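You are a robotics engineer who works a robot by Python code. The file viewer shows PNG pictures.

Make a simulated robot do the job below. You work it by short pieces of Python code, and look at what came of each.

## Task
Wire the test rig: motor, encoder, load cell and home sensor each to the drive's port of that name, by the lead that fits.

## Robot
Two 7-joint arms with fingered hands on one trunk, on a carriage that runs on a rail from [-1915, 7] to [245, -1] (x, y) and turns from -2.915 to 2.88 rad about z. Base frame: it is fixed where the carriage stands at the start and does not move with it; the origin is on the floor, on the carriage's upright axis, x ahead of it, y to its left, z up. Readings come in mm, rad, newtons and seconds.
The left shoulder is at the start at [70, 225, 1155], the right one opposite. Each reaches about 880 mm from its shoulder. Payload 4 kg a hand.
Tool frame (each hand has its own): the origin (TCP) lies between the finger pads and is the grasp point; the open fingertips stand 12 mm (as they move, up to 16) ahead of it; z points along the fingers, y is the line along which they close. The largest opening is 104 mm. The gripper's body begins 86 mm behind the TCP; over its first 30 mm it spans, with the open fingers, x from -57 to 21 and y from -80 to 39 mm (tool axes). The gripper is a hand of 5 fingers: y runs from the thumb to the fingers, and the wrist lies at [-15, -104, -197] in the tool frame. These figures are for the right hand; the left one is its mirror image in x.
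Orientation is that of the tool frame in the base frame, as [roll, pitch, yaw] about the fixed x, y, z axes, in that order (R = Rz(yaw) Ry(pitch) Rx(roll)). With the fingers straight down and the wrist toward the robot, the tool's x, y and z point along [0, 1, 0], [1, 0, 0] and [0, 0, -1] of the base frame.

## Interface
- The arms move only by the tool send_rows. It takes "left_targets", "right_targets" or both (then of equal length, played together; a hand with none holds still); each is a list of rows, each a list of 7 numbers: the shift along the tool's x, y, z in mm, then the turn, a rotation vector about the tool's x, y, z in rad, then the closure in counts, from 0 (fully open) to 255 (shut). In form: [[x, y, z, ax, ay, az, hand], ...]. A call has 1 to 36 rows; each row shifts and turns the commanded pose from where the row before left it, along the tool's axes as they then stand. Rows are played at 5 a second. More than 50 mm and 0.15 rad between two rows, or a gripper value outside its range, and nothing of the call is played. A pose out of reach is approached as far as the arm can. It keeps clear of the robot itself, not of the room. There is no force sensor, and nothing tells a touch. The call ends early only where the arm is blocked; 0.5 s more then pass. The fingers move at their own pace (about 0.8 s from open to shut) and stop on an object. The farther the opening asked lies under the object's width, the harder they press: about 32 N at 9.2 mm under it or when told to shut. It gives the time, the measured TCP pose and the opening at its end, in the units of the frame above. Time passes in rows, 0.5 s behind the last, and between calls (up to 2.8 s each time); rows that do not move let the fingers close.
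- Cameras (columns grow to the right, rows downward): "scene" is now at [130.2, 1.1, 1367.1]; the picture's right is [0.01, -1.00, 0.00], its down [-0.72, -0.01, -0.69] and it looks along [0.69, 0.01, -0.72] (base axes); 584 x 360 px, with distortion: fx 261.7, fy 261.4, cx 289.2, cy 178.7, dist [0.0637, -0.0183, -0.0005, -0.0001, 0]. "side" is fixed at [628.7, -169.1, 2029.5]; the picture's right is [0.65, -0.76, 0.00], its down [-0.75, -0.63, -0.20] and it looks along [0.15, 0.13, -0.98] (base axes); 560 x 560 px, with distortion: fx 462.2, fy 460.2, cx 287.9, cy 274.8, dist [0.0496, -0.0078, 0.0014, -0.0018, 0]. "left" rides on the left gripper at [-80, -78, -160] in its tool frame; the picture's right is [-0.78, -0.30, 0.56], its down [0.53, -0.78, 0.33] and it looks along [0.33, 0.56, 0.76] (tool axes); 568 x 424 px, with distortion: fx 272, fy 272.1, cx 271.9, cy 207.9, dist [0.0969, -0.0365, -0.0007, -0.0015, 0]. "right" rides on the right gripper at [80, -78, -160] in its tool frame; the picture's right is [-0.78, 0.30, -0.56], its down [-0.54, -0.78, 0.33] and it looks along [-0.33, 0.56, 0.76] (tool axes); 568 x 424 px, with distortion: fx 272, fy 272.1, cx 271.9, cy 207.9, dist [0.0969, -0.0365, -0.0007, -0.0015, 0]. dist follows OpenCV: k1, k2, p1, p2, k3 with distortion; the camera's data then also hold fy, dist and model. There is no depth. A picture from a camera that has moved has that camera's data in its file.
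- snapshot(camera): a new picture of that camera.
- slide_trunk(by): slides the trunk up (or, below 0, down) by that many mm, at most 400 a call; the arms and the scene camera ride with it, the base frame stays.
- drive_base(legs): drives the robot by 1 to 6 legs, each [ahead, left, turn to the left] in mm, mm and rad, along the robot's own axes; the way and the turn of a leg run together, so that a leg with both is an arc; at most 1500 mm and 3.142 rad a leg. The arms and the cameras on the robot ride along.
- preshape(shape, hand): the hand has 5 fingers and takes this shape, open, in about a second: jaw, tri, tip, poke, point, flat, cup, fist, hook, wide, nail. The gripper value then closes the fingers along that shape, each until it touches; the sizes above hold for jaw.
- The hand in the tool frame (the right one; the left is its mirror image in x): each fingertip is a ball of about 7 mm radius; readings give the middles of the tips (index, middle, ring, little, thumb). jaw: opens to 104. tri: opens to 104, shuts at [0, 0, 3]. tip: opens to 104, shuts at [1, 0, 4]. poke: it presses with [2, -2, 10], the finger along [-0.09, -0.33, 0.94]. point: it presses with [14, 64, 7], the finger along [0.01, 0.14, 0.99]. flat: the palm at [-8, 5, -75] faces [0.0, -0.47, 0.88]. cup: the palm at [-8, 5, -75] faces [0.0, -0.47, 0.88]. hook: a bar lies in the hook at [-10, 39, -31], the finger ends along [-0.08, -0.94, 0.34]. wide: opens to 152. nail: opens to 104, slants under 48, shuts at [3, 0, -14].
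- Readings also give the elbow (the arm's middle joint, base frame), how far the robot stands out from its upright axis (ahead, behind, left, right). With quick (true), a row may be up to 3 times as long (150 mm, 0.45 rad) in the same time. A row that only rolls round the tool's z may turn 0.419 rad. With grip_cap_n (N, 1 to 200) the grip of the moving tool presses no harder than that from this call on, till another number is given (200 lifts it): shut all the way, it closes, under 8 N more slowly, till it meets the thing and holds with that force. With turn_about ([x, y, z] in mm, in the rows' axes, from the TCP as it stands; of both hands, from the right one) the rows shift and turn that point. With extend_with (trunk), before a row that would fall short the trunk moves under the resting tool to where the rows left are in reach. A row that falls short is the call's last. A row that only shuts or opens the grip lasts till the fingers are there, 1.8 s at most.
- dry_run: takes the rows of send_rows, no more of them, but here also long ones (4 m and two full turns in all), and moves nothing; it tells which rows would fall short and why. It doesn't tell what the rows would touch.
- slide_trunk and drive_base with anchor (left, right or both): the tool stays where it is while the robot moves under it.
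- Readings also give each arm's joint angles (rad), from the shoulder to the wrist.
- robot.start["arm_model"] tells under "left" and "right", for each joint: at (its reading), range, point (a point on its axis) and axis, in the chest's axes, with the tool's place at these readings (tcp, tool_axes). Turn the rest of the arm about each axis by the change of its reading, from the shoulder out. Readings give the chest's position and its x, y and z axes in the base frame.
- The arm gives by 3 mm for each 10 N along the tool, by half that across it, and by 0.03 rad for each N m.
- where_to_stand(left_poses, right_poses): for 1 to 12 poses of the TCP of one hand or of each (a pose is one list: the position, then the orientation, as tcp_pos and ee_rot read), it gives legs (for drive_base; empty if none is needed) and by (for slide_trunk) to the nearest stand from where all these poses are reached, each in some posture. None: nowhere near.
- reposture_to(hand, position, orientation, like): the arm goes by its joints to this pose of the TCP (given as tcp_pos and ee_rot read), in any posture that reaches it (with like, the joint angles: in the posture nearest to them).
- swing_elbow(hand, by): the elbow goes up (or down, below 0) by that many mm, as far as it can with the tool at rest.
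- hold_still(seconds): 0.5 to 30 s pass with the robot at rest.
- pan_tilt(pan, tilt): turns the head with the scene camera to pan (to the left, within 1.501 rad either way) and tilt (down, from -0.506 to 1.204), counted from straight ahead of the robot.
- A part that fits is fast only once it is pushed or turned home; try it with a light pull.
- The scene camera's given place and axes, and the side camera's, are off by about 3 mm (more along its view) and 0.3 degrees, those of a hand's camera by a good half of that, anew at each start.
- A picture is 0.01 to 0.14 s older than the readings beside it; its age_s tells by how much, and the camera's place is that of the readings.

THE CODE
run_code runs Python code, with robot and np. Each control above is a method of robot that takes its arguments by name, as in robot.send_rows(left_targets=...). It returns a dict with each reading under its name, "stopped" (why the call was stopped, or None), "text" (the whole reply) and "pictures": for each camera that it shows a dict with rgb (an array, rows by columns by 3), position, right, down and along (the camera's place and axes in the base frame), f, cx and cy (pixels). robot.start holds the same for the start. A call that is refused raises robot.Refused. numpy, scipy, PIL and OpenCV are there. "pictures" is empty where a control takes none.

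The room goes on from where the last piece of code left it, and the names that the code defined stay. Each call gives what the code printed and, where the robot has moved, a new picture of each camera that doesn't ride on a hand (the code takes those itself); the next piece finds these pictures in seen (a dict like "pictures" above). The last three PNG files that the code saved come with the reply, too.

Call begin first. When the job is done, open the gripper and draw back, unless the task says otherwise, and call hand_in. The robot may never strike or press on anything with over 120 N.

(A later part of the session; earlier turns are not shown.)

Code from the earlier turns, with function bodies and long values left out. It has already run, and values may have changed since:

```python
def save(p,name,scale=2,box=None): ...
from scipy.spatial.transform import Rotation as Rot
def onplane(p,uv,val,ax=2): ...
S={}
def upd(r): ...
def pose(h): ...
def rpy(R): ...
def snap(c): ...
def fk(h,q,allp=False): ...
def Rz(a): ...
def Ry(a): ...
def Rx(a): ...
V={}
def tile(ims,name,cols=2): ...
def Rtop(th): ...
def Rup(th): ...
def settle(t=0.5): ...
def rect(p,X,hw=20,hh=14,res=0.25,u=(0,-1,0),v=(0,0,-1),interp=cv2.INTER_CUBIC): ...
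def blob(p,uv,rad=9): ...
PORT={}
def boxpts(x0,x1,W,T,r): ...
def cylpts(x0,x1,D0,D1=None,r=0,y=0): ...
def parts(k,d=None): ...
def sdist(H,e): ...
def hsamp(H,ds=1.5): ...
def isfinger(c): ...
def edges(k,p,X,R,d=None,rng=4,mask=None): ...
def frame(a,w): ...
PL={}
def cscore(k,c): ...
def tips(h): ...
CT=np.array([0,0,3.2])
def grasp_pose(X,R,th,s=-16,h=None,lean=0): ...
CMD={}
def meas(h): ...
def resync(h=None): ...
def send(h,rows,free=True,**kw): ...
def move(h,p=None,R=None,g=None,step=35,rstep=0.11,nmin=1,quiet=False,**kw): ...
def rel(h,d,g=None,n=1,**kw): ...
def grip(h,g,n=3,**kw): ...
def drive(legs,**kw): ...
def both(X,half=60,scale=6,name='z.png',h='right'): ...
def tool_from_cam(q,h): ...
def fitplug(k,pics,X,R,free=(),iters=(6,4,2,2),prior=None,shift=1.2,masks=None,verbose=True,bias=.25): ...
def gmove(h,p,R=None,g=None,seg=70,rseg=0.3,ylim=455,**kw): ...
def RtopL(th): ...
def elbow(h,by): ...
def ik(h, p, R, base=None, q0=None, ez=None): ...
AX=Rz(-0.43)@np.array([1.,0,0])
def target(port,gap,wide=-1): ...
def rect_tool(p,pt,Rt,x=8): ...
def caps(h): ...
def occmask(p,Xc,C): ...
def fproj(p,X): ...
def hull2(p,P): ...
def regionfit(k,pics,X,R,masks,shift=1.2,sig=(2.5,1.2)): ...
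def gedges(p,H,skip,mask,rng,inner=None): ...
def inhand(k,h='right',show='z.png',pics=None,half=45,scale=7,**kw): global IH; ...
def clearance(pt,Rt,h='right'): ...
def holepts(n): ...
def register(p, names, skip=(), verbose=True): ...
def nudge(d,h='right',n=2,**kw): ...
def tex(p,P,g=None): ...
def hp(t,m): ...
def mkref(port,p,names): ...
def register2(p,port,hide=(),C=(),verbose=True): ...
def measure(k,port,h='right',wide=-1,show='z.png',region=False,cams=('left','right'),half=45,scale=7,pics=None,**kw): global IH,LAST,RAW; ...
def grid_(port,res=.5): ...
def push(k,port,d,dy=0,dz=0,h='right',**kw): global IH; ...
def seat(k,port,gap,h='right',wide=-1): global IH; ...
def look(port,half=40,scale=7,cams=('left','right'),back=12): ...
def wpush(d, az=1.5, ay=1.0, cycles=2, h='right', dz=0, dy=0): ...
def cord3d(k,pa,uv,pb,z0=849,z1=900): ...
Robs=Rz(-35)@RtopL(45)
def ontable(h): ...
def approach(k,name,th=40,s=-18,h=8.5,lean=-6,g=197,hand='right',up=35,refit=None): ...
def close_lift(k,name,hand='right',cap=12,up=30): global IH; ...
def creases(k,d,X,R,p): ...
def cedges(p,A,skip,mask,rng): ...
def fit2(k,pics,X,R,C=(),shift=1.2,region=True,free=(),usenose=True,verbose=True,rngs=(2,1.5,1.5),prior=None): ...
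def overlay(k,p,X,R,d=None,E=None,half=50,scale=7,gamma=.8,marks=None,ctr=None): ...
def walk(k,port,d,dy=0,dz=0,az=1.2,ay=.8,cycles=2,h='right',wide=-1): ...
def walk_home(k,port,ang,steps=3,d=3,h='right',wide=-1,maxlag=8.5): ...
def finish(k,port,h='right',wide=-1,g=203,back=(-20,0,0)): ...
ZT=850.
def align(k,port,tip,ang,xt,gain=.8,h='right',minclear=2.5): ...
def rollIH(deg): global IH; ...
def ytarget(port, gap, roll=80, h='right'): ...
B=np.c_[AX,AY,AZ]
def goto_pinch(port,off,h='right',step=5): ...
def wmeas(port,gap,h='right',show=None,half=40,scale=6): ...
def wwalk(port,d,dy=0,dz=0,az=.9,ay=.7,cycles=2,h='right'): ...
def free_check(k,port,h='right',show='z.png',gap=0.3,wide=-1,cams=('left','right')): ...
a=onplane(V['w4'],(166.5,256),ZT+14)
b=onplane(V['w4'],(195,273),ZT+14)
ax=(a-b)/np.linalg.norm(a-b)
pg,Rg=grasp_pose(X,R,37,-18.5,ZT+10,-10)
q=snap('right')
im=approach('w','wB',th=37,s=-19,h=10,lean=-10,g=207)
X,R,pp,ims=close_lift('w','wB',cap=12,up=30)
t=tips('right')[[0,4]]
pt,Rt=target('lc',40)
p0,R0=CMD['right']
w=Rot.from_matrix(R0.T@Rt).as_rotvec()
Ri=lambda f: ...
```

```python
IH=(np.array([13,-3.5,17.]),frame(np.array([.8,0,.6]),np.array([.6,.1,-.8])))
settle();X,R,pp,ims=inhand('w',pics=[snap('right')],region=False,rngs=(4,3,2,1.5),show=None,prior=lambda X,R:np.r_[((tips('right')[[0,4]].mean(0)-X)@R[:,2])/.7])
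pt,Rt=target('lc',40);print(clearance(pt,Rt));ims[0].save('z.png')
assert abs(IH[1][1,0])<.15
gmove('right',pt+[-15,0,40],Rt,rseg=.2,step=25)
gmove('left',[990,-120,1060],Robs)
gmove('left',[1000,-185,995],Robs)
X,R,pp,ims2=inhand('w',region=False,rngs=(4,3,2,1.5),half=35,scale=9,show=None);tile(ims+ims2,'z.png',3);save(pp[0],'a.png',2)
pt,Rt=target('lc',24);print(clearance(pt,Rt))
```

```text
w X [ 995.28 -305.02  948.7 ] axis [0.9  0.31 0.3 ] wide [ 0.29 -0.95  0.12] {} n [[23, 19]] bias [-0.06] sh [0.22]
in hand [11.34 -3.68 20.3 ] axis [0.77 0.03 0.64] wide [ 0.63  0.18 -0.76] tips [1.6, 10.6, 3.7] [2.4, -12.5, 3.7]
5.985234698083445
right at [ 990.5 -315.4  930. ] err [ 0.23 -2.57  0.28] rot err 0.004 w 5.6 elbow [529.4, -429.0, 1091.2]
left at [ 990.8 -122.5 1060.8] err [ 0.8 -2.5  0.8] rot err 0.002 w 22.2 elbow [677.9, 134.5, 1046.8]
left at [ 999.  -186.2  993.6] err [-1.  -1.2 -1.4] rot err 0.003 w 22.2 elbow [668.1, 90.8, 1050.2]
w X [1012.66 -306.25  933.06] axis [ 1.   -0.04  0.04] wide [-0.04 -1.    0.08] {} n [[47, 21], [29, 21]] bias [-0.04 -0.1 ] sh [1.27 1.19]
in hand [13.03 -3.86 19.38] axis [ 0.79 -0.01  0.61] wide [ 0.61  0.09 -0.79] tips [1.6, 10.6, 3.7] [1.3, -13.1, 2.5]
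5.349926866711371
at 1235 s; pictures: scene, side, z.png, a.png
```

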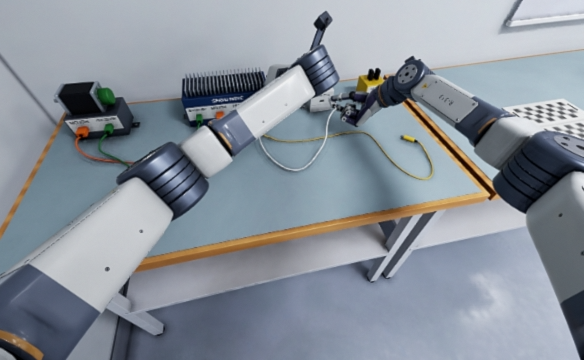

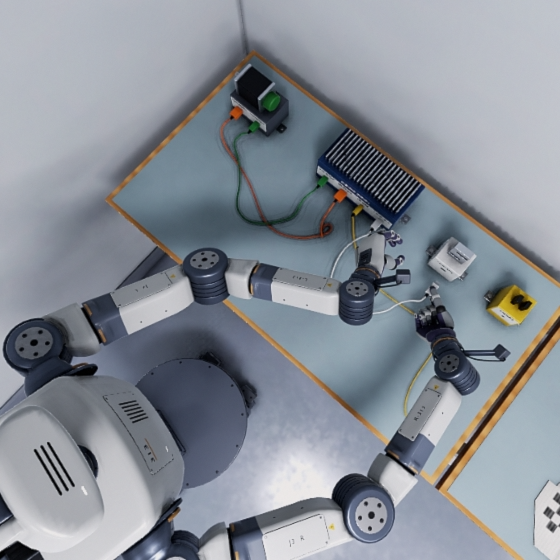

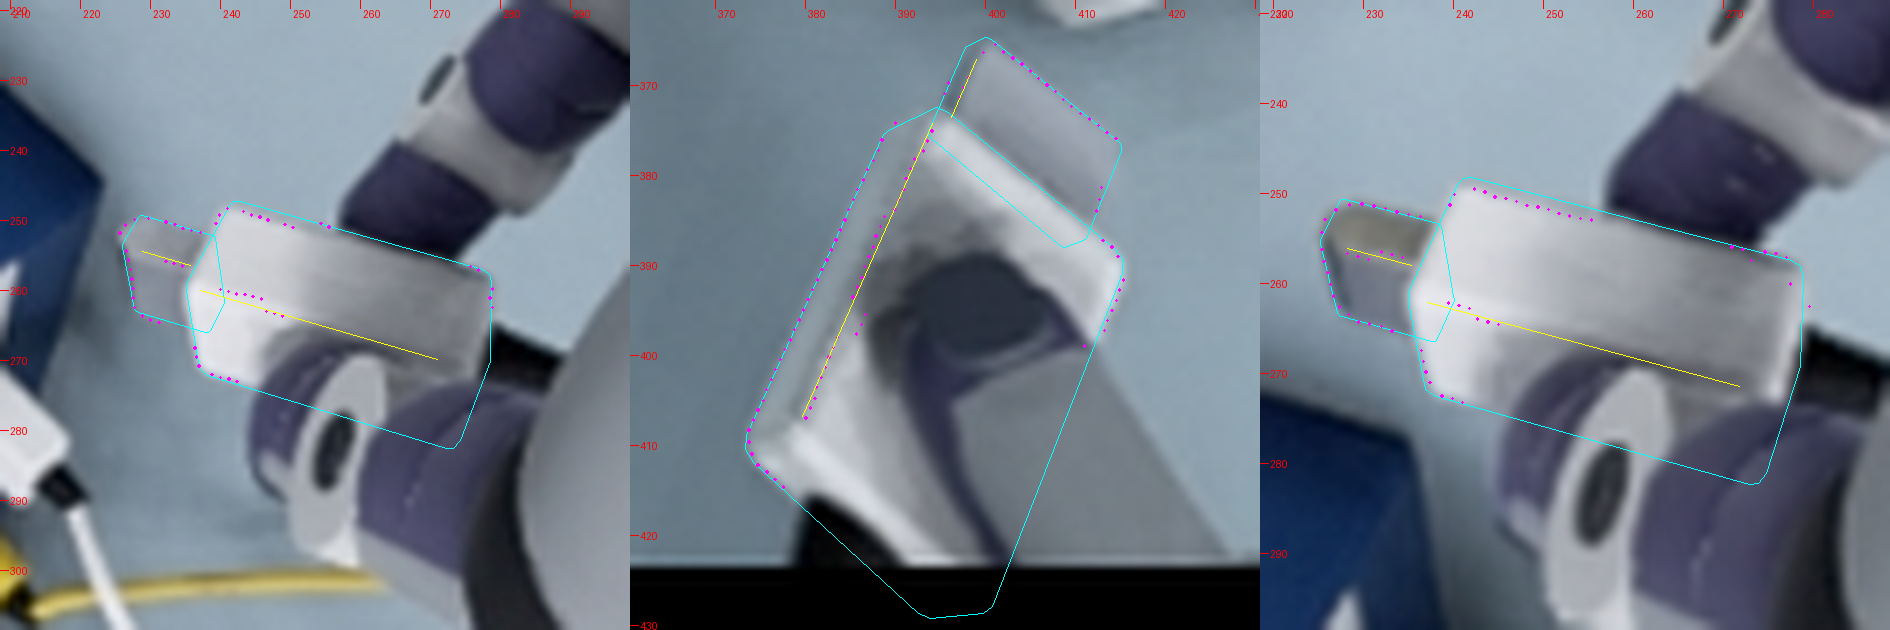

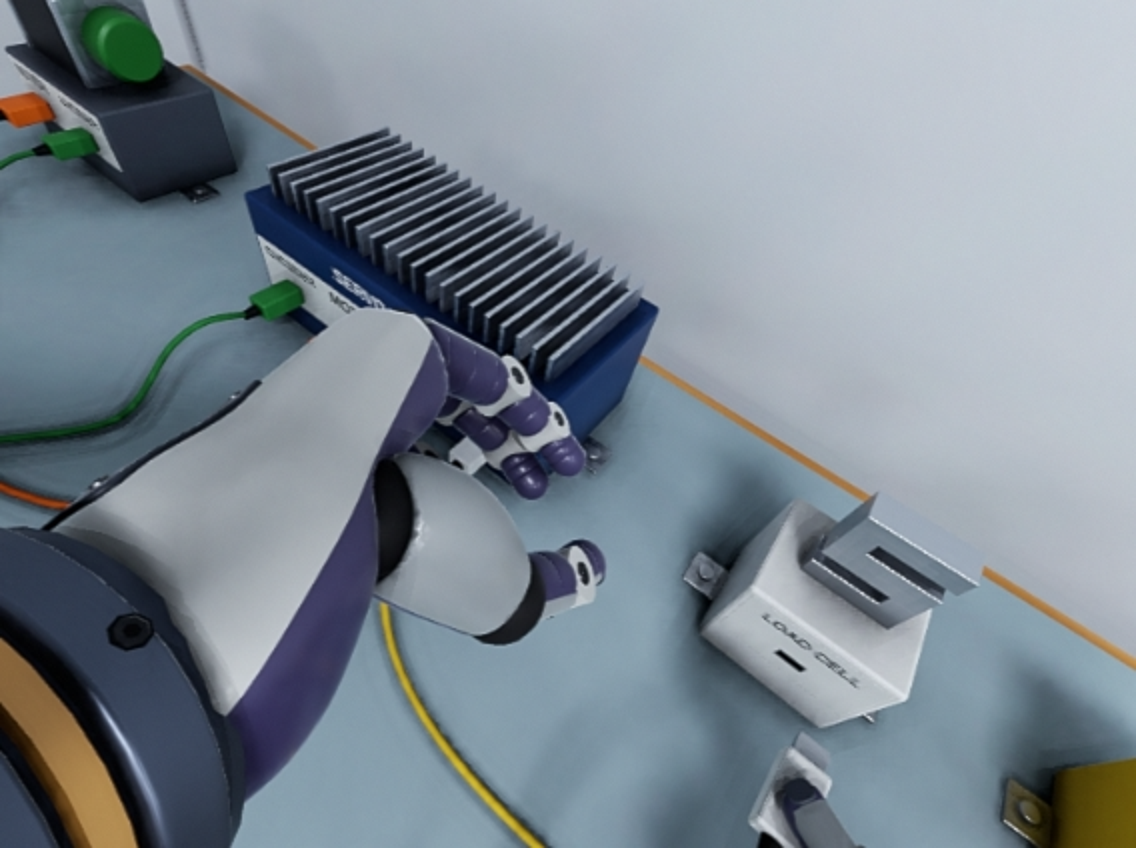

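```python
gmove('left',[1000,-192,980],Robs)
gmove('right',pt+[3,0,10],Rt,rseg=.1,step=10,free=False)
X,R,pp,ims2=inhand('w',region=False,rngs=(3,2,1.5),show=None)
tip,ang,ims=measure('w','lc',half=40,scale=8,region=False)
```

```text
left at [ 997.5 -193.9  978.3] err [-2.5 -1.9 -1.7] rot err 0.005 w 22.2 elbow [669.7, 86.6, 1055.5]
NOT IN REACH right hand would fall short: row 1 (row 1: the arm is stretched; short by 16.0 mm and 0.035 rad; no clear posture reaches the last pose from here; it does with the tool turned by [0.0, -0.052, -0.524] rad about the base axes; with extend_with the robot looks for a place from which the rows are in reach)
right fingertips at the last pose, as now bent (base frame): [[1027.0, -310.0, 889.0], [982.0, -352.0, 905.0], [964.0, -347.0, 906.0], [952.0, -344.0, 908.0], [1028.0, -310.0, 912.0]]
Traceback (most recent call last):
  File "code175", line 2, in <module>
    gmove('right',pt+[3,0,10],Rt,rseg=.1,step=10,free=False)
    ~~~~~^^^^^^^^^^^^^^^^^^^^^^^^^^^^^^^^^^^^^^^^^^^^^^^^^^^
  File "code24", line 5, in gmove
    if 'every row' not in r['text']: print('NOT IN REACH',r['text']);raise RuntimeError('reach')
                                                                     ^^^^^^^^^^^^^^^^^^^^^^^^^^^
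RuntimeError: reach
at 1236 s; pictures: scene, side
```

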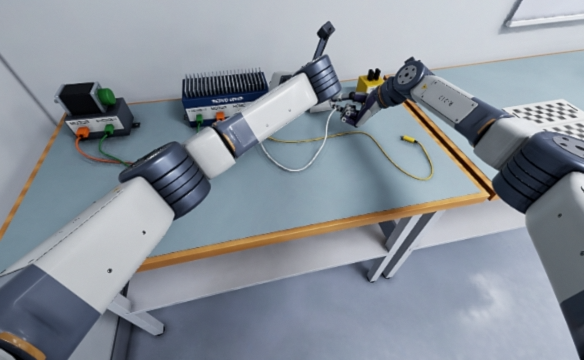

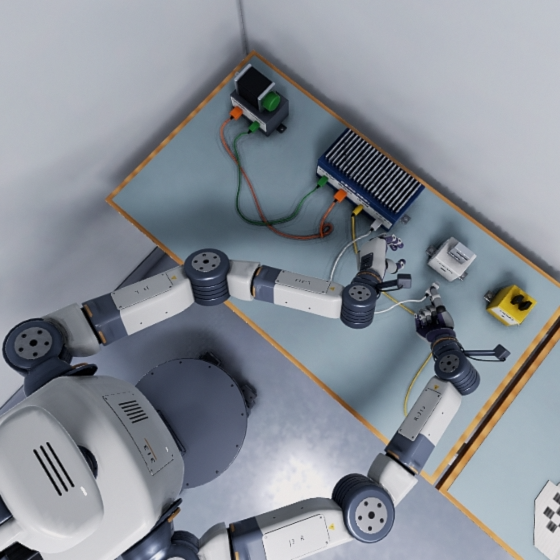

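```python
qr=np.array([1.3,.75,-1.5,1.2,-1.64,.68,-.3]);ql=np.array(S['left_joint angles'])
for port in ('lc','hs'):
    pt,Rt=target(port,-12);pl=np.array([1000,PORT[port][1]+112,985.])
    for hd in (-5,0,5,10,15):
        for cz in (1159,1080):
            a=ik('right',pt,Rt,base=(243,hd,cz),q0=qr,ez=1060);b=ik('left',pl,Robs,base=(243,hd,cz),q0=ql,ez=1050)
            print(port,hd,cz,'R err %.1f j4 %.2f'%(a[1],a[0][3]),a[2].round(0),'L err %.1f'%b[1],b[0].round(2),b[2].round(0))
```

```text
lc -5 1159 R err 16.7 j4 0.12 [ 608. -336. 1082.] L err 0.1 [ 1.22 -0.38 -0.85  0.67 -0.19 -1.33  2.17] [ 615.   52. 1066.]
lc -5 1080 R err 7.3 j4 0.12 [ 614. -339. 1043.] L err 0.0 [ 1.45 -0.33 -1.07  0.68  0.16 -1.42  2.2 ] [ 634.   64. 1050.]
lc 0 1159 R err 4.8 j4 0.12 [ 625. -338. 1081.] L err 11.4 [ 1.47 -0.38 -1.56  0.61  0.52 -1.2   2.43] [ 620.   80. 1128.]
lc 0 1080 R err 0.0 j4 0.40 [ 615. -382. 1058.] L err 10.8 [ 1.63 -0.38 -1.56  0.62  0.68 -1.25  2.36] [ 621.   80. 1098.]
lc 5 1159 R err 0.0 j4 0.44 [ 615. -380. 1060.] L err 34.4 [ 1.46 -0.38 -1.57  0.71  0.51 -1.14  2.44] [ 611.  112. 1125.]
lc 5 1080 R err 0.0 j4 0.64 [ 609. -415. 1059.] L err 33.5 [ 1.62 -0.38 -1.57  0.72  0.67 -1.18  2.39] [ 612.  113. 1095.]
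lc 10 1159 R err 0.0 j4 0.64 [ 611. -406. 1060.] L err 58.7 [ 1.44 -0.38 -1.57  0.8   0.49 -1.06  2.45] [ 599.  144. 1120.]
lc 10 1080 R err 0.0 j4 0.79 [ 608. -432. 1059.] L err 57.6 [ 1.61 -0.38 -1.57  0.81  0.65 -1.11  2.41] [ 601.  144. 1092.]
lc 15 1159 R err 0.0 j4 0.77 [ 609. -419. 1060.] L err 84.2 [ 1.42 -0.38 -1.57  0.88  0.46 -0.99  2.45] [ 584.  174. 1114.]
lc 15 1080 R err 0.0 j4 0.89 [ 608. -441. 1059.] L err 82.9 [ 1.6  -0.38 -1.57  0.89  0.63 -1.03  2.42] [ 587.  175. 1088.]
hs -5 1159 R err 69.2 j4 0.12 [ 579. -401. 1086.] L err 102.6 [ 1.45 -0.38 -1.57  0.66  0.47 -1.02  2.54] [ 624.   47. 1121.]
hs -5 1080 R err 60.1 j4 0.12 [ 583. -405. 1043.] L err 100.8 [ 1.59 -0.38 -1.57  0.67  0.61 -1.07  2.49] [ 627.   47. 1085.]
hs 0 1159 R err 59.2 j4 0.12 [ 594. -402. 1086.] L err 127.5 [ 1.43 -0.38 -1.57  0.75  0.45 -0.97  2.55] [ 618.   80. 1116.]
hs 0 1080 R err 50.2 j4 0.12 [ 598. -407. 1044.] L err 125.5 [ 1.58 -0.38 -1.57  0.77  0.59 -1.01  2.5 ] [ 621.   80. 1082.]
hs 5 1159 R err 50.6 j4 0.12 [ 609. -403. 1086.] L err 153.6 [ 1.41 -0.38 -1.57  0.84  0.43 -0.91  2.55] [ 609.  112. 1110.]
hs 5 1080 R err 41.7 j4 0.12 [ 613. -408. 1044.] L err 151.5 [ 1.57 -0.38 -1.57  0.85  0.57 -0.94  2.51] [ 613.  113. 1078.]
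hs 10 1159 R err 43.4 j4 0.12 [ 622. -402. 1085.] L err 180.7 [ 1.39 -0.38 -1.57  0.92  0.4  -0.85  2.54] [ 597.  143. 1104.]
hs 10 1080 R err 34.6 j4 0.12 [ 626. -407. 1044.] L err 178.7 [ 1.55 -0.38 -1.57  0.94  0.55 -0.88  2.52] [ 601.  144. 1074.]
hs 15 1159 R err 37.8 j4 0.12 [ 634. -400. 1085.] L err 208.7 [ 1.36 -0.38 -1.57  0.99  0.37 -0.8   2.54] [ 581.  173. 1096.]
hs 15 1080 R err 29.0 j4 0.12 [ 638. -405. 1044.] L err 206.7 [ 1.54 -0.38 -1.57  1.01  0.53 -0.82  2.52] [ 587.  175. 1070.]
at 1236 s; pictures: none, as the robot has not moved
```

```python
gmove('left',[990,-60,1060],Robs)
drive([[0,0,.30]],anchor='both');print(S['left_elbow'],S['right_elbow'])
upd(robot.slide_trunk(by=-60,anchor='both'));settle();resync();print(S['left_elbow'],S['right_elbow'],S['chest position'],S['right_joint angles'],S['right_width'])
for yaw,p in ((-50,(1010,-185,985)),(-60,(1015,-195,985)),(-70,(1020,-205,985)),(-50,(1000,-170,985))):
    Rl=Rz(yaw)@RtopL(45);b=ik('left',np.array(p,float),Rl,ez=1050);cam=np.array(p)+Rl@np.array([-80,-78,-160.])
    d=Rl.T@(PORT['lc']-AX*15-cam);d=np.array([[-.78,-.3,.56],[.53,-.78,.33],[.33,.56,.76]])@d
    print(yaw,'err %.1f'%b[1],b[0].round(2),b[2].round(0),'cam',cam.round(0),'uv',(272*d[:2]/d[2]+[272,208]).round(0))
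```

```text
left at [ 991.4  -59.  1059.4] err [ 1.4  1.  -0.6] rot err 0.008 w 22.2 elbow [694.3, 218.1, 1071.8]
[245.6, -3.8, 0.068] [772.0, 2382.0, 293.0, 571.0]
[634.3, 191.6, 1097.6] [535.7, -486.8, 1096.8]
[635.8, 187.0, 1074.3] [535.4, -492.7, 1054.6] [245.1, -1.1, 1096.2] [1.346, 1.044, -1.342, 1.223, -1.204, 0.878, -0.88] 5.6
-50 err 2.8 [ 1.59 -0.38 -1.53  0.58  0.74 -1.    2.11] [ 617.  104. 1103.] cam [ 914. -192. 1155.] uv [386. 316.]
-60 err 0.7 [ 1.56 -0.38 -1.42  0.51  0.78 -0.87  1.85] [ 617.  104. 1095.] cam [ 919. -185. 1155.] uv [371. 296.]
-70 err 4.0 [ 1.59 -0.38 -1.54  0.42  1.12 -0.69  1.57] [ 617.  104. 1103.] cam [ 927. -179. 1155.] uv [355. 281.]
-50 err 0.0 [ 1.39 -0.35 -1.07  0.74  0.28 -1.16  1.96] [ 618.  115. 1050.] cam [ 904. -177. 1155.] uv [401. 313.]
at 1245 s; pictures: scene, side
```

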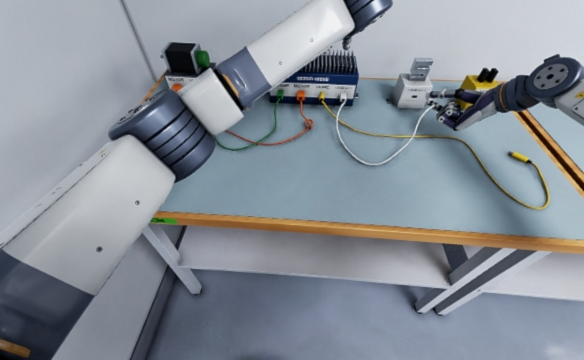

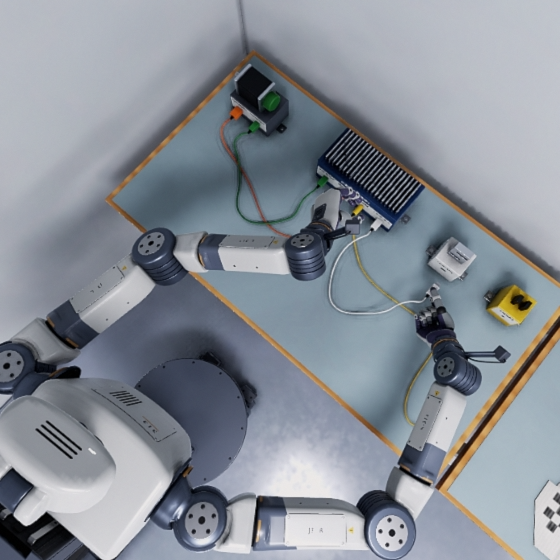

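```python
Robs2=Rz(-55)@RtopL(45)
gmove('left',[1003,-176,980],Robs2,rseg=.2)
X,R,pp,ims2=inhand('w',region=False,rngs=(4,3,2,1.5),show=None)
pt,Rt=target('lc',24)
gmove('right',pt+[3,0,10],Rt,rseg=.1,step=10,free=False);print(S['right_joint angles'])
X,R,pp,ims2=inhand('w',region=False,rngs=(3,2,1.5),show=None)
tip,ang,ims=measure('w','lc',half=40,scale=8,region=False)
```

```text
left at [1002.7 -176.6  980.2] err [-0.3 -0.6  0.2] rot err 0.004 w 22.2 elbow [625.5, 132.5, 1093.0]
w X [1011.54 -308.55  931.36] axis [ 1.   -0.05  0.05] wide [-0.05 -1.    0.07] {} n [[38, 16], [28, 22]] bias [-0.06 -0.06] sh [0.55 0.47]
in hand [11.48 -2.32 19.41] axis [ 0.8  -0.02  0.6 ] wide [ 0.6   0.1  -0.79] tips [1.6, 10.6, 3.7] [0.3, -13.2, 2.4]
right at [1022.8 -312.6  901.4] err [-2.17  0.11 -0.04] rot err 0.004 w 5.6 elbow [572.3, -449.9, 1039.5]
[1.312, 0.867, -1.285, 0.894, -1.068, 1.002, -1.087]
w X [1044.1  -304.53  902.81] axis [ 1.   -0.02 -0.04] wide [-0.02 -1.   -0.03] {} n [[37, 18], [26, 23]] bias [-0.09 -0.03] sh [0.48 0.58]
in hand [10.3  -2.55 17.95] axis [0.8  0.02 0.59] wide [ 0.59  0.14 -0.8 ] tips [1.6, 10.6, 3.7] [1.6, -13.4, 2.7]
 reg [-1.52 -3.35  1.57] ncc 0.97 seen 0.94
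 reg [-0.36  0.05 -0.24] ncc 0.96 seen 0.99
TIP off port (x,y,z) [-14.01   0.91   9.33] gap 23.0 roll,pitch,yaw [ 0.75  1.85 -0.81] IH [ 9.25 -2.02 19.04] tips [1.6, 10.6, 3.7] [1.6, -13.4, 2.7] n [39, 58]
at 1251 s; pictures: scene, side, z.png
```

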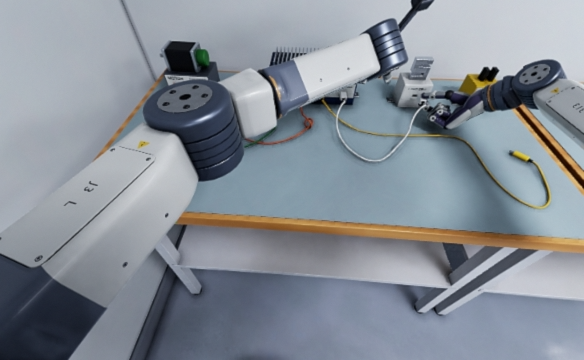

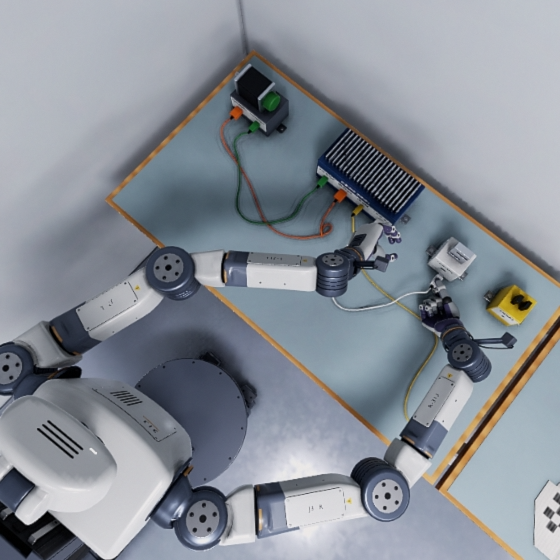

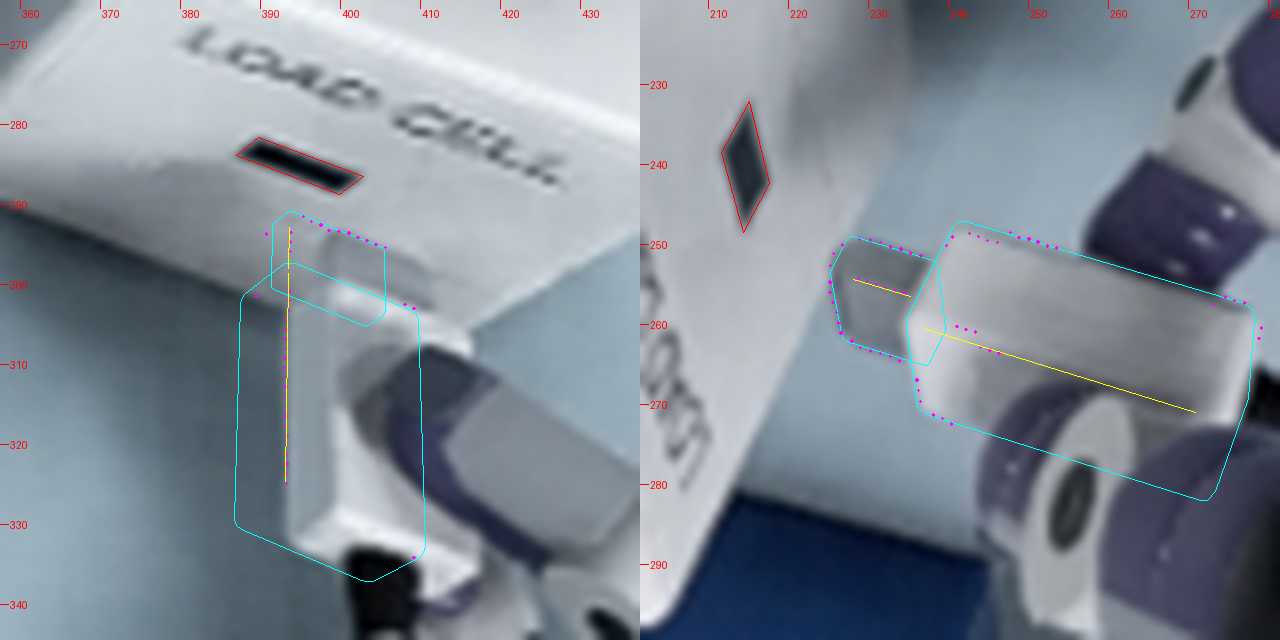

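```python
v=np.array([80,-78,-160.])-IH[0];v/=np.linalg.norm(v)
IH=(IH[0]+v*5.5,IH[1])
tip,ang,ims=measure('w','lc',half=40,scale=8,region=False,pics=RAW)
```

```text
reg [-1.49 -3.37  1.53] ncc 0.97 seen 0.95
 reg [-0.36  0.05 -0.24] ncc 0.96 seen 0.99
TIP off port (x,y,z) [-15.27  -3.51  11.64] gap 24.3 roll,pitch,yaw [ 2.12  2.61 -0.68] IH [11.04 -3.95 14.54] tips [1.6, 10.6, 3.7] [1.6, -13.4, 2.7] n [80, 67]
at 1251 s; pictures: z.png
```

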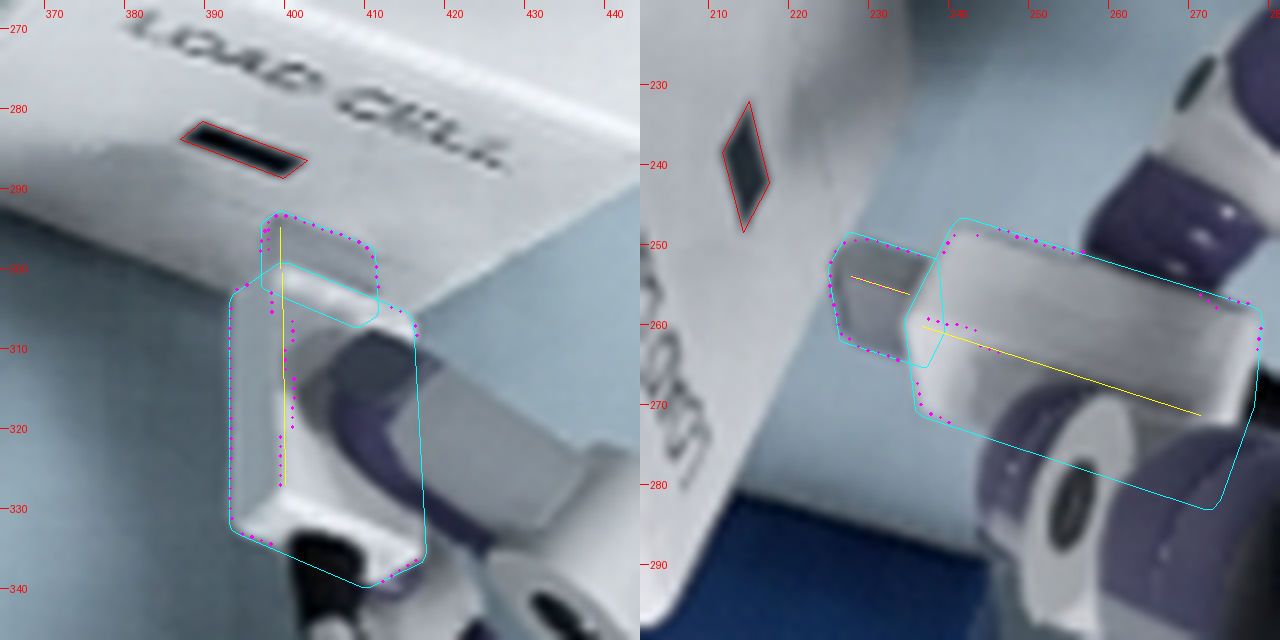

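```python
bias=np.array([-.7,.8,0])
align('w','lc',tip,ang-bias,-6,gain=.9,minclear=3)
tip,ang,ims=measure('w','lc',half=40,scale=8,region=False);print(pose('right')[0]-CMD['right'][0])
align('w','lc',tip,ang-bias,-2.5,gain=.5,minclear=3)
tip,ang,ims2=measure('w','lc',half=40,scale=8,region=False)
tile(ims+ims2,'z.png');print(pose('right')[0]-CMD['right'][0])
```

```text
clear 6.6
 reg [-1.49 -3.29  1.58] ncc 0.96 seen 0.91
 reg [-1.05  0.64  0.63] ncc 0.91 seen 0.93
TIP off port (x,y,z) [-4.93  0.08  0.6 ] gap 13.9 roll,pitch,yaw [-0.36 -0.06 -0.08] IH [11.89 -4.39 15.19] tips [1.6, 10.6, 3.7] [0.7, -12.6, 3.0] n [70, 60]
[ 0.1  -0.41  0.72]
clear 6.9
 reg [-1.98 -3.    2.42] ncc 0.82 seen 0.84
 reg [-0.91  0.18 -1.41] ncc 0.84 seen 0.84
TIP off port (x,y,z) [-2.66  0.99  0.22] gap 11.7 roll,pitch,yaw [-1.12  0.6   0.48] IH [11.25 -4.78 15.78] tips [1.6, 10.6, 3.7] [0.7, -12.6, 3.0] n [64, 77]
[-0.11  0.72 -0.7 ]
at 1254 s; pictures: scene, side, z.png
```

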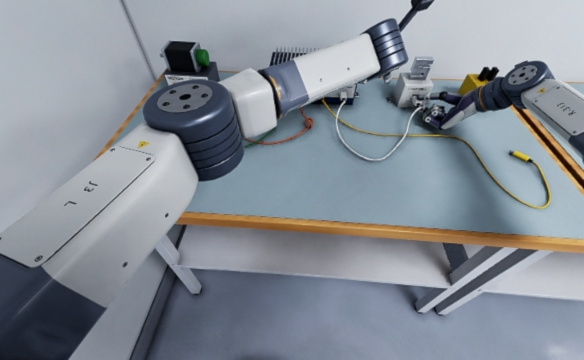

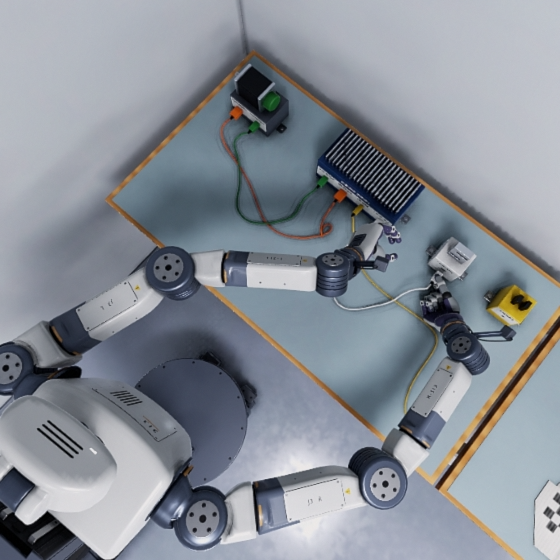

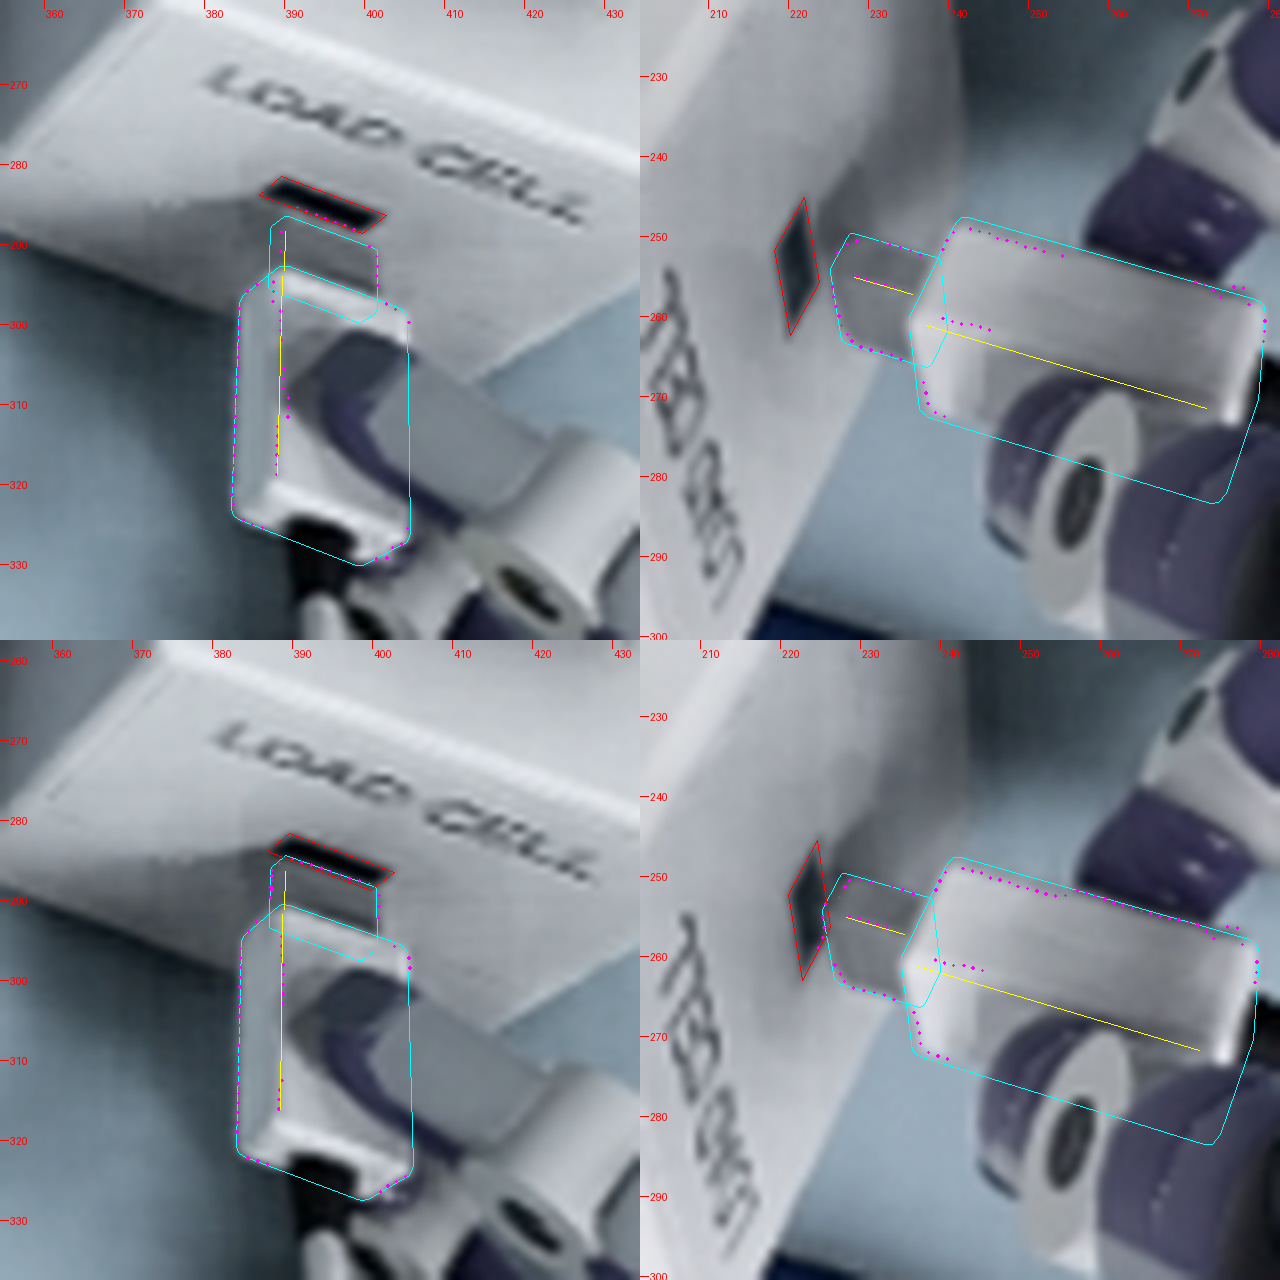

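```python
nudge((2,-.7,-.2),quiet=True)
wpush(7,az=.35,ay=.35,cycles=1,dz=.6)
tip,ang,im=wmeas('lc',6,show='z.png',scale=8)
```

```text
lag [-3.9  -0.44 -0.8 ] [0.0, 9.0, 4.5] [1.2, -11.4, 2.3]
 reg [-3.79 -1.57  0.93] ncc 0.85 seen 0.70
 reg [-1.61 -0.38 -0.59] ncc 0.81 seen 0.67
TIP off port (x,y,z) [2.28 0.37 0.53] gap 6.7 roll,pitch,yaw [-1.58 -0.33  2.25] IH [ 8.09 -4.54 13.25] tips [0.0, 9.0, 4.5] [1.2, -11.4, 2.3] n [53, 34]
at 1257 s; pictures: scene, side, z.png
```

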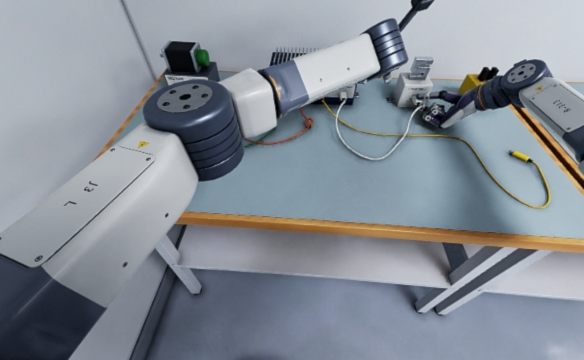

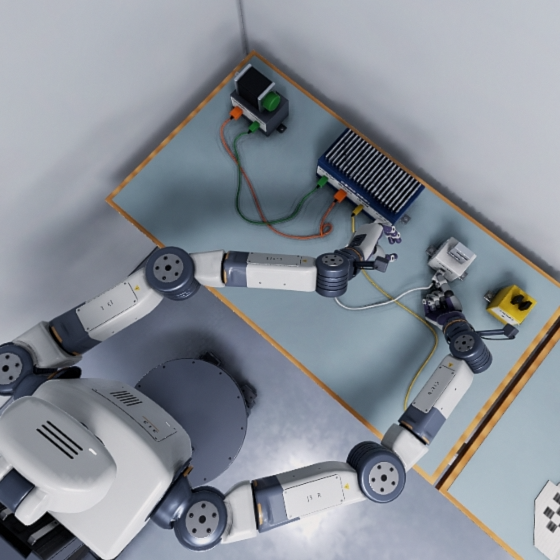

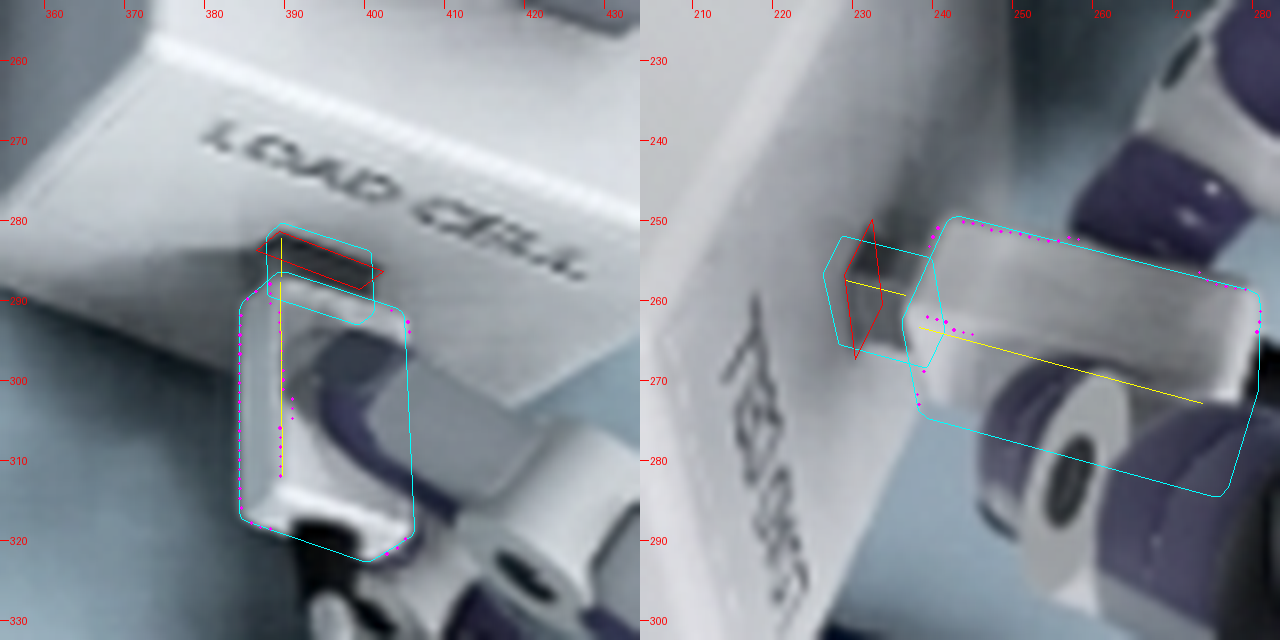

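```python
tip,ang,im=wwalk('lc',2.5,dy=1.0,dz=.4)
tip,ang,im2=wwalk('lc',2.5,dz=.3-np.clip(ang[1],-4,4)*.35,dy=np.clip(ang[2],-4,4)*.35)
tile(im+im2,'z.png',4)
```

```text
lag [-3.49 -2.52 -0.1 ] [1.0, 9.9, 3.9] [1.2, -11.4, 2.3]
 reg [-3.03 -1.42  0.83] ncc 0.83 seen 0.65
 reg [-1.74  0.41 -0.09] ncc 0.80 seen 0.65
TIP off port (x,y,z) [3.66 0.5  0.67] gap 5.3 roll,pitch,yaw [-0.37 -0.74  3.06] IH [ 7.75 -4.07 11.82] tips [1.0, 9.9, 3.9] [1.2, -11.4, 2.3] n [53, 27]
lag [-4.8  -2.79 -1.26] [1.0, 9.9, 3.9] [1.2, -11.4, 2.3]
 reg [-3.41 -1.2   1.26] ncc 0.82 seen 0.62
 reg [-2.    0.31 -0.37] ncc 0.77 seen 0.61
TIP off port (x,y,z) [4.39 0.82 0.76] gap 4.6 roll,pitch,yaw [-0.28 -1.65  5.45] IH [ 6.96 -3.31  9.96] tips [1.0, 9.9, 3.9] [1.2, -11.4, 2.3] n [52, 29]
at 1265 s; pictures: scene, side, z.png
```

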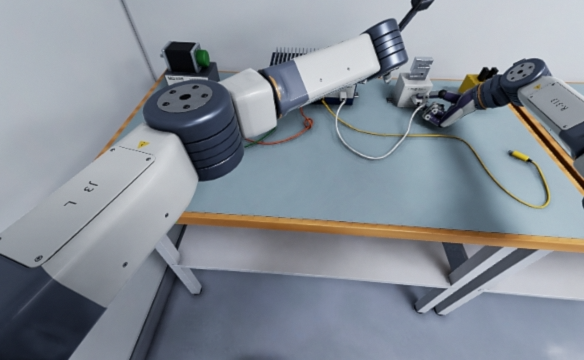

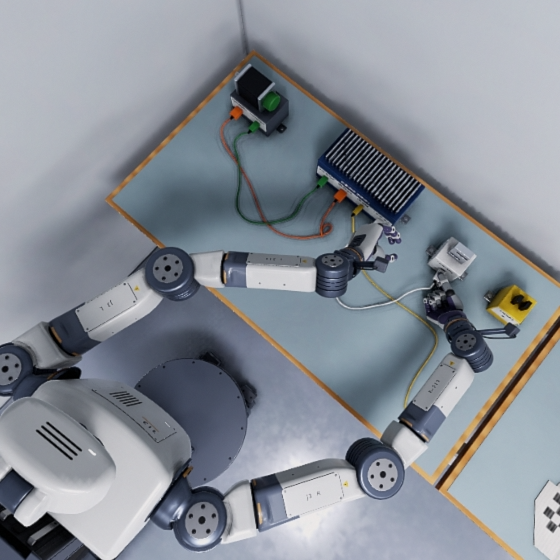

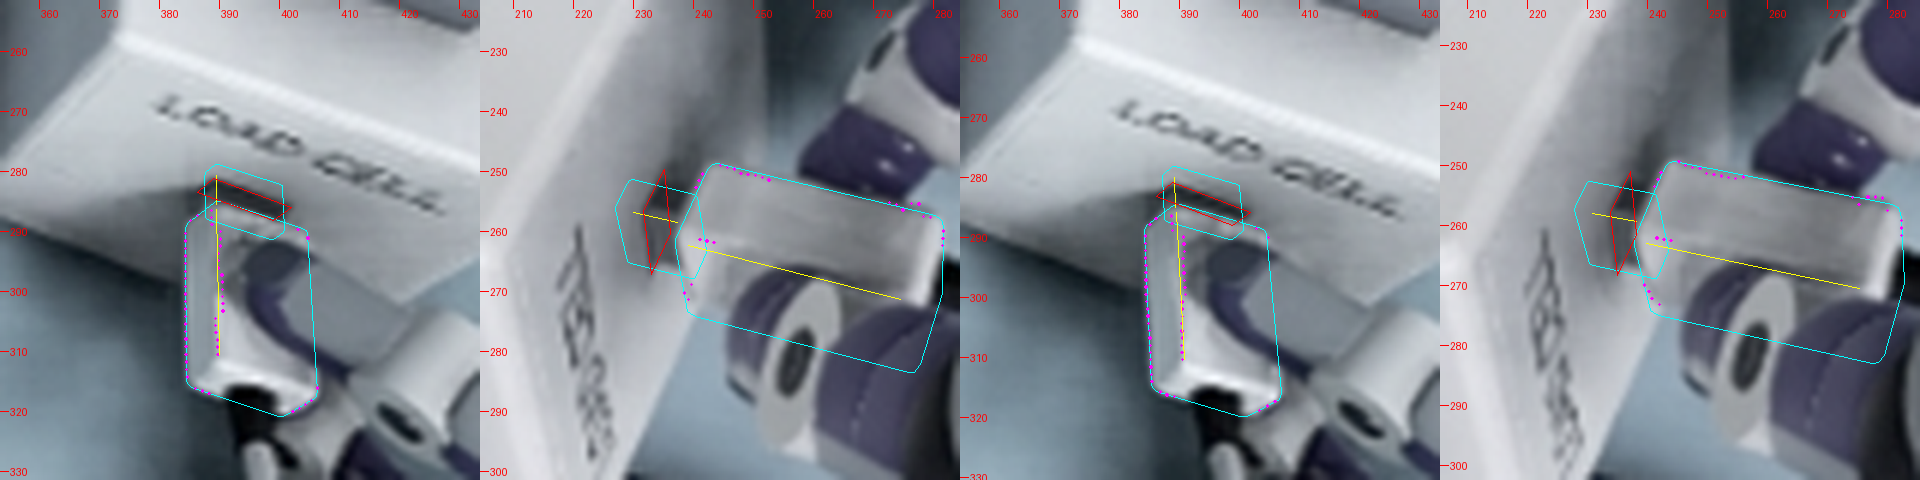

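```python
tip,ang,im=wwalk('lc',-.5,dy=3,dz=.7)
tile(im,'z.png',4)
```

```text
lag [-5.02 -2.89 -2.56] [6.2, 8.6, 4.5] [3.1, -12.0, 2.7]
 reg [-3.08 -1.42  0.88] ncc 0.81 seen 0.62
 reg [-1.44 -0.17 -0.85] ncc 0.79 seen 0.63
TIP off port (x,y,z) [4.96 0.66 0.82] gap 4.0 roll,pitch,yaw [ 0.31 -2.97  1.99] IH [ 9.25 -2.07  8.61] tips [6.2, 8.6, 4.5] [3.1, -12.0, 2.7] n [46, 29]
at 1269 s; pictures: scene, side, z.png
```

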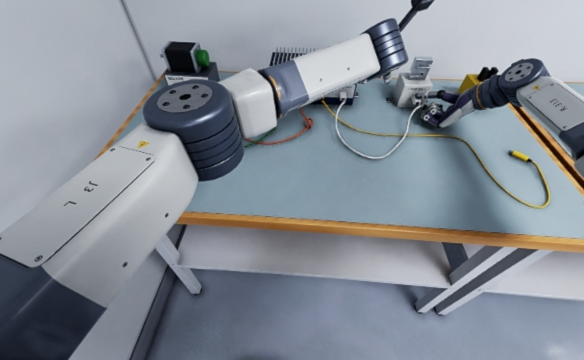

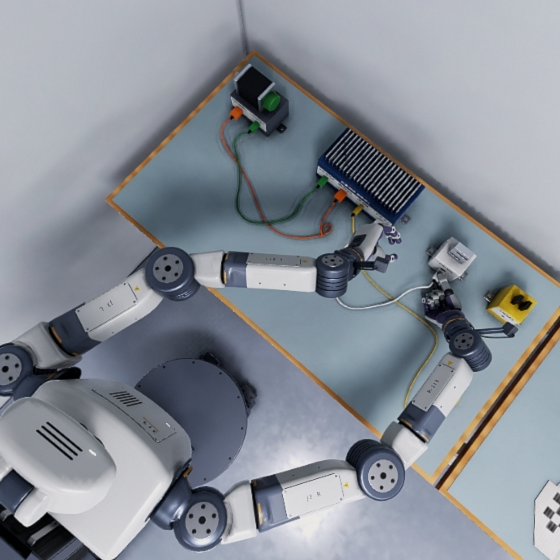

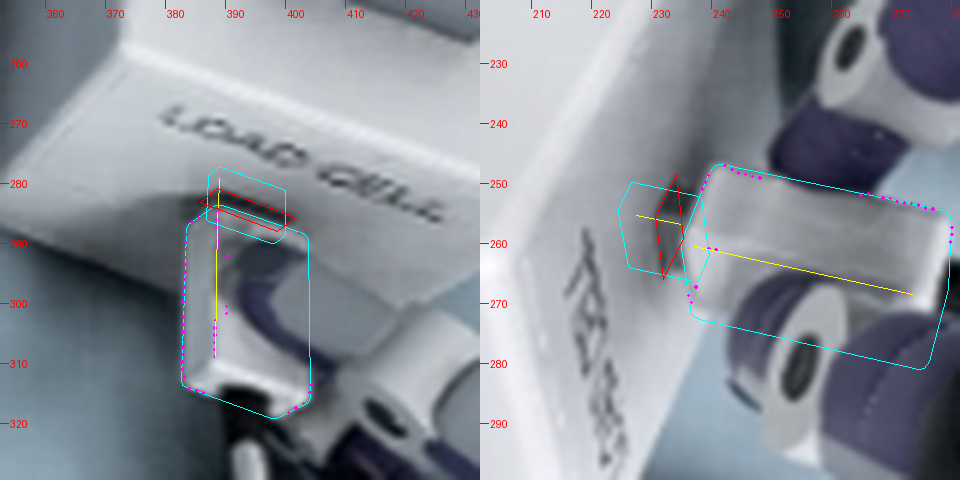

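```python
nudge((-5,-2,-1.5),n=3,quiet=True)
grip('right',207,n=4)
t=tips('right')[[0,4]];print((t-PORT['lc'])@B,pose('right')[0]-CMD['right'][0],S['right_joint angles'])
tip,ang,im=wmeas('lc',4,show='z.png',scale=8)
pt,Rt=CMD['right'];print('pinch centre rel plug',(pt+Rt@CT-LAST[0])@B)
```

```text
right width 20.2 tips [0.5, 16.6, 3.6] [-8.2, -4.0, -47.3] [0.7, -17.7, 2.9]
[[-20.07  -1.39 -19.99]
 [-20.53   3.09  14.02]] [-1.12  1.91 -0.16] [1.323, 0.773, -1.286, 0.754, -1.098, 1.009, -1.164]
 reg [-4.4  -1.7   0.97] ncc 0.84 seen 0.60
 reg [-0.58  0.67  0.26] ncc 0.80 seen 0.62
TIP off port (x,y,z) [4.92 0.22 0.32] gap 4.1 roll,pitch,yaw [0.82 0.39 0.43] IH [12.31 -3.83 12.8 ] tips [0.5, 16.6, 3.6] [0.7, -17.7, 2.9] n [36, 73]
pinch centre rel plug [-15.59  -0.98  -3.8 ]
at 1272 s; pictures: scene, side, z.png
```

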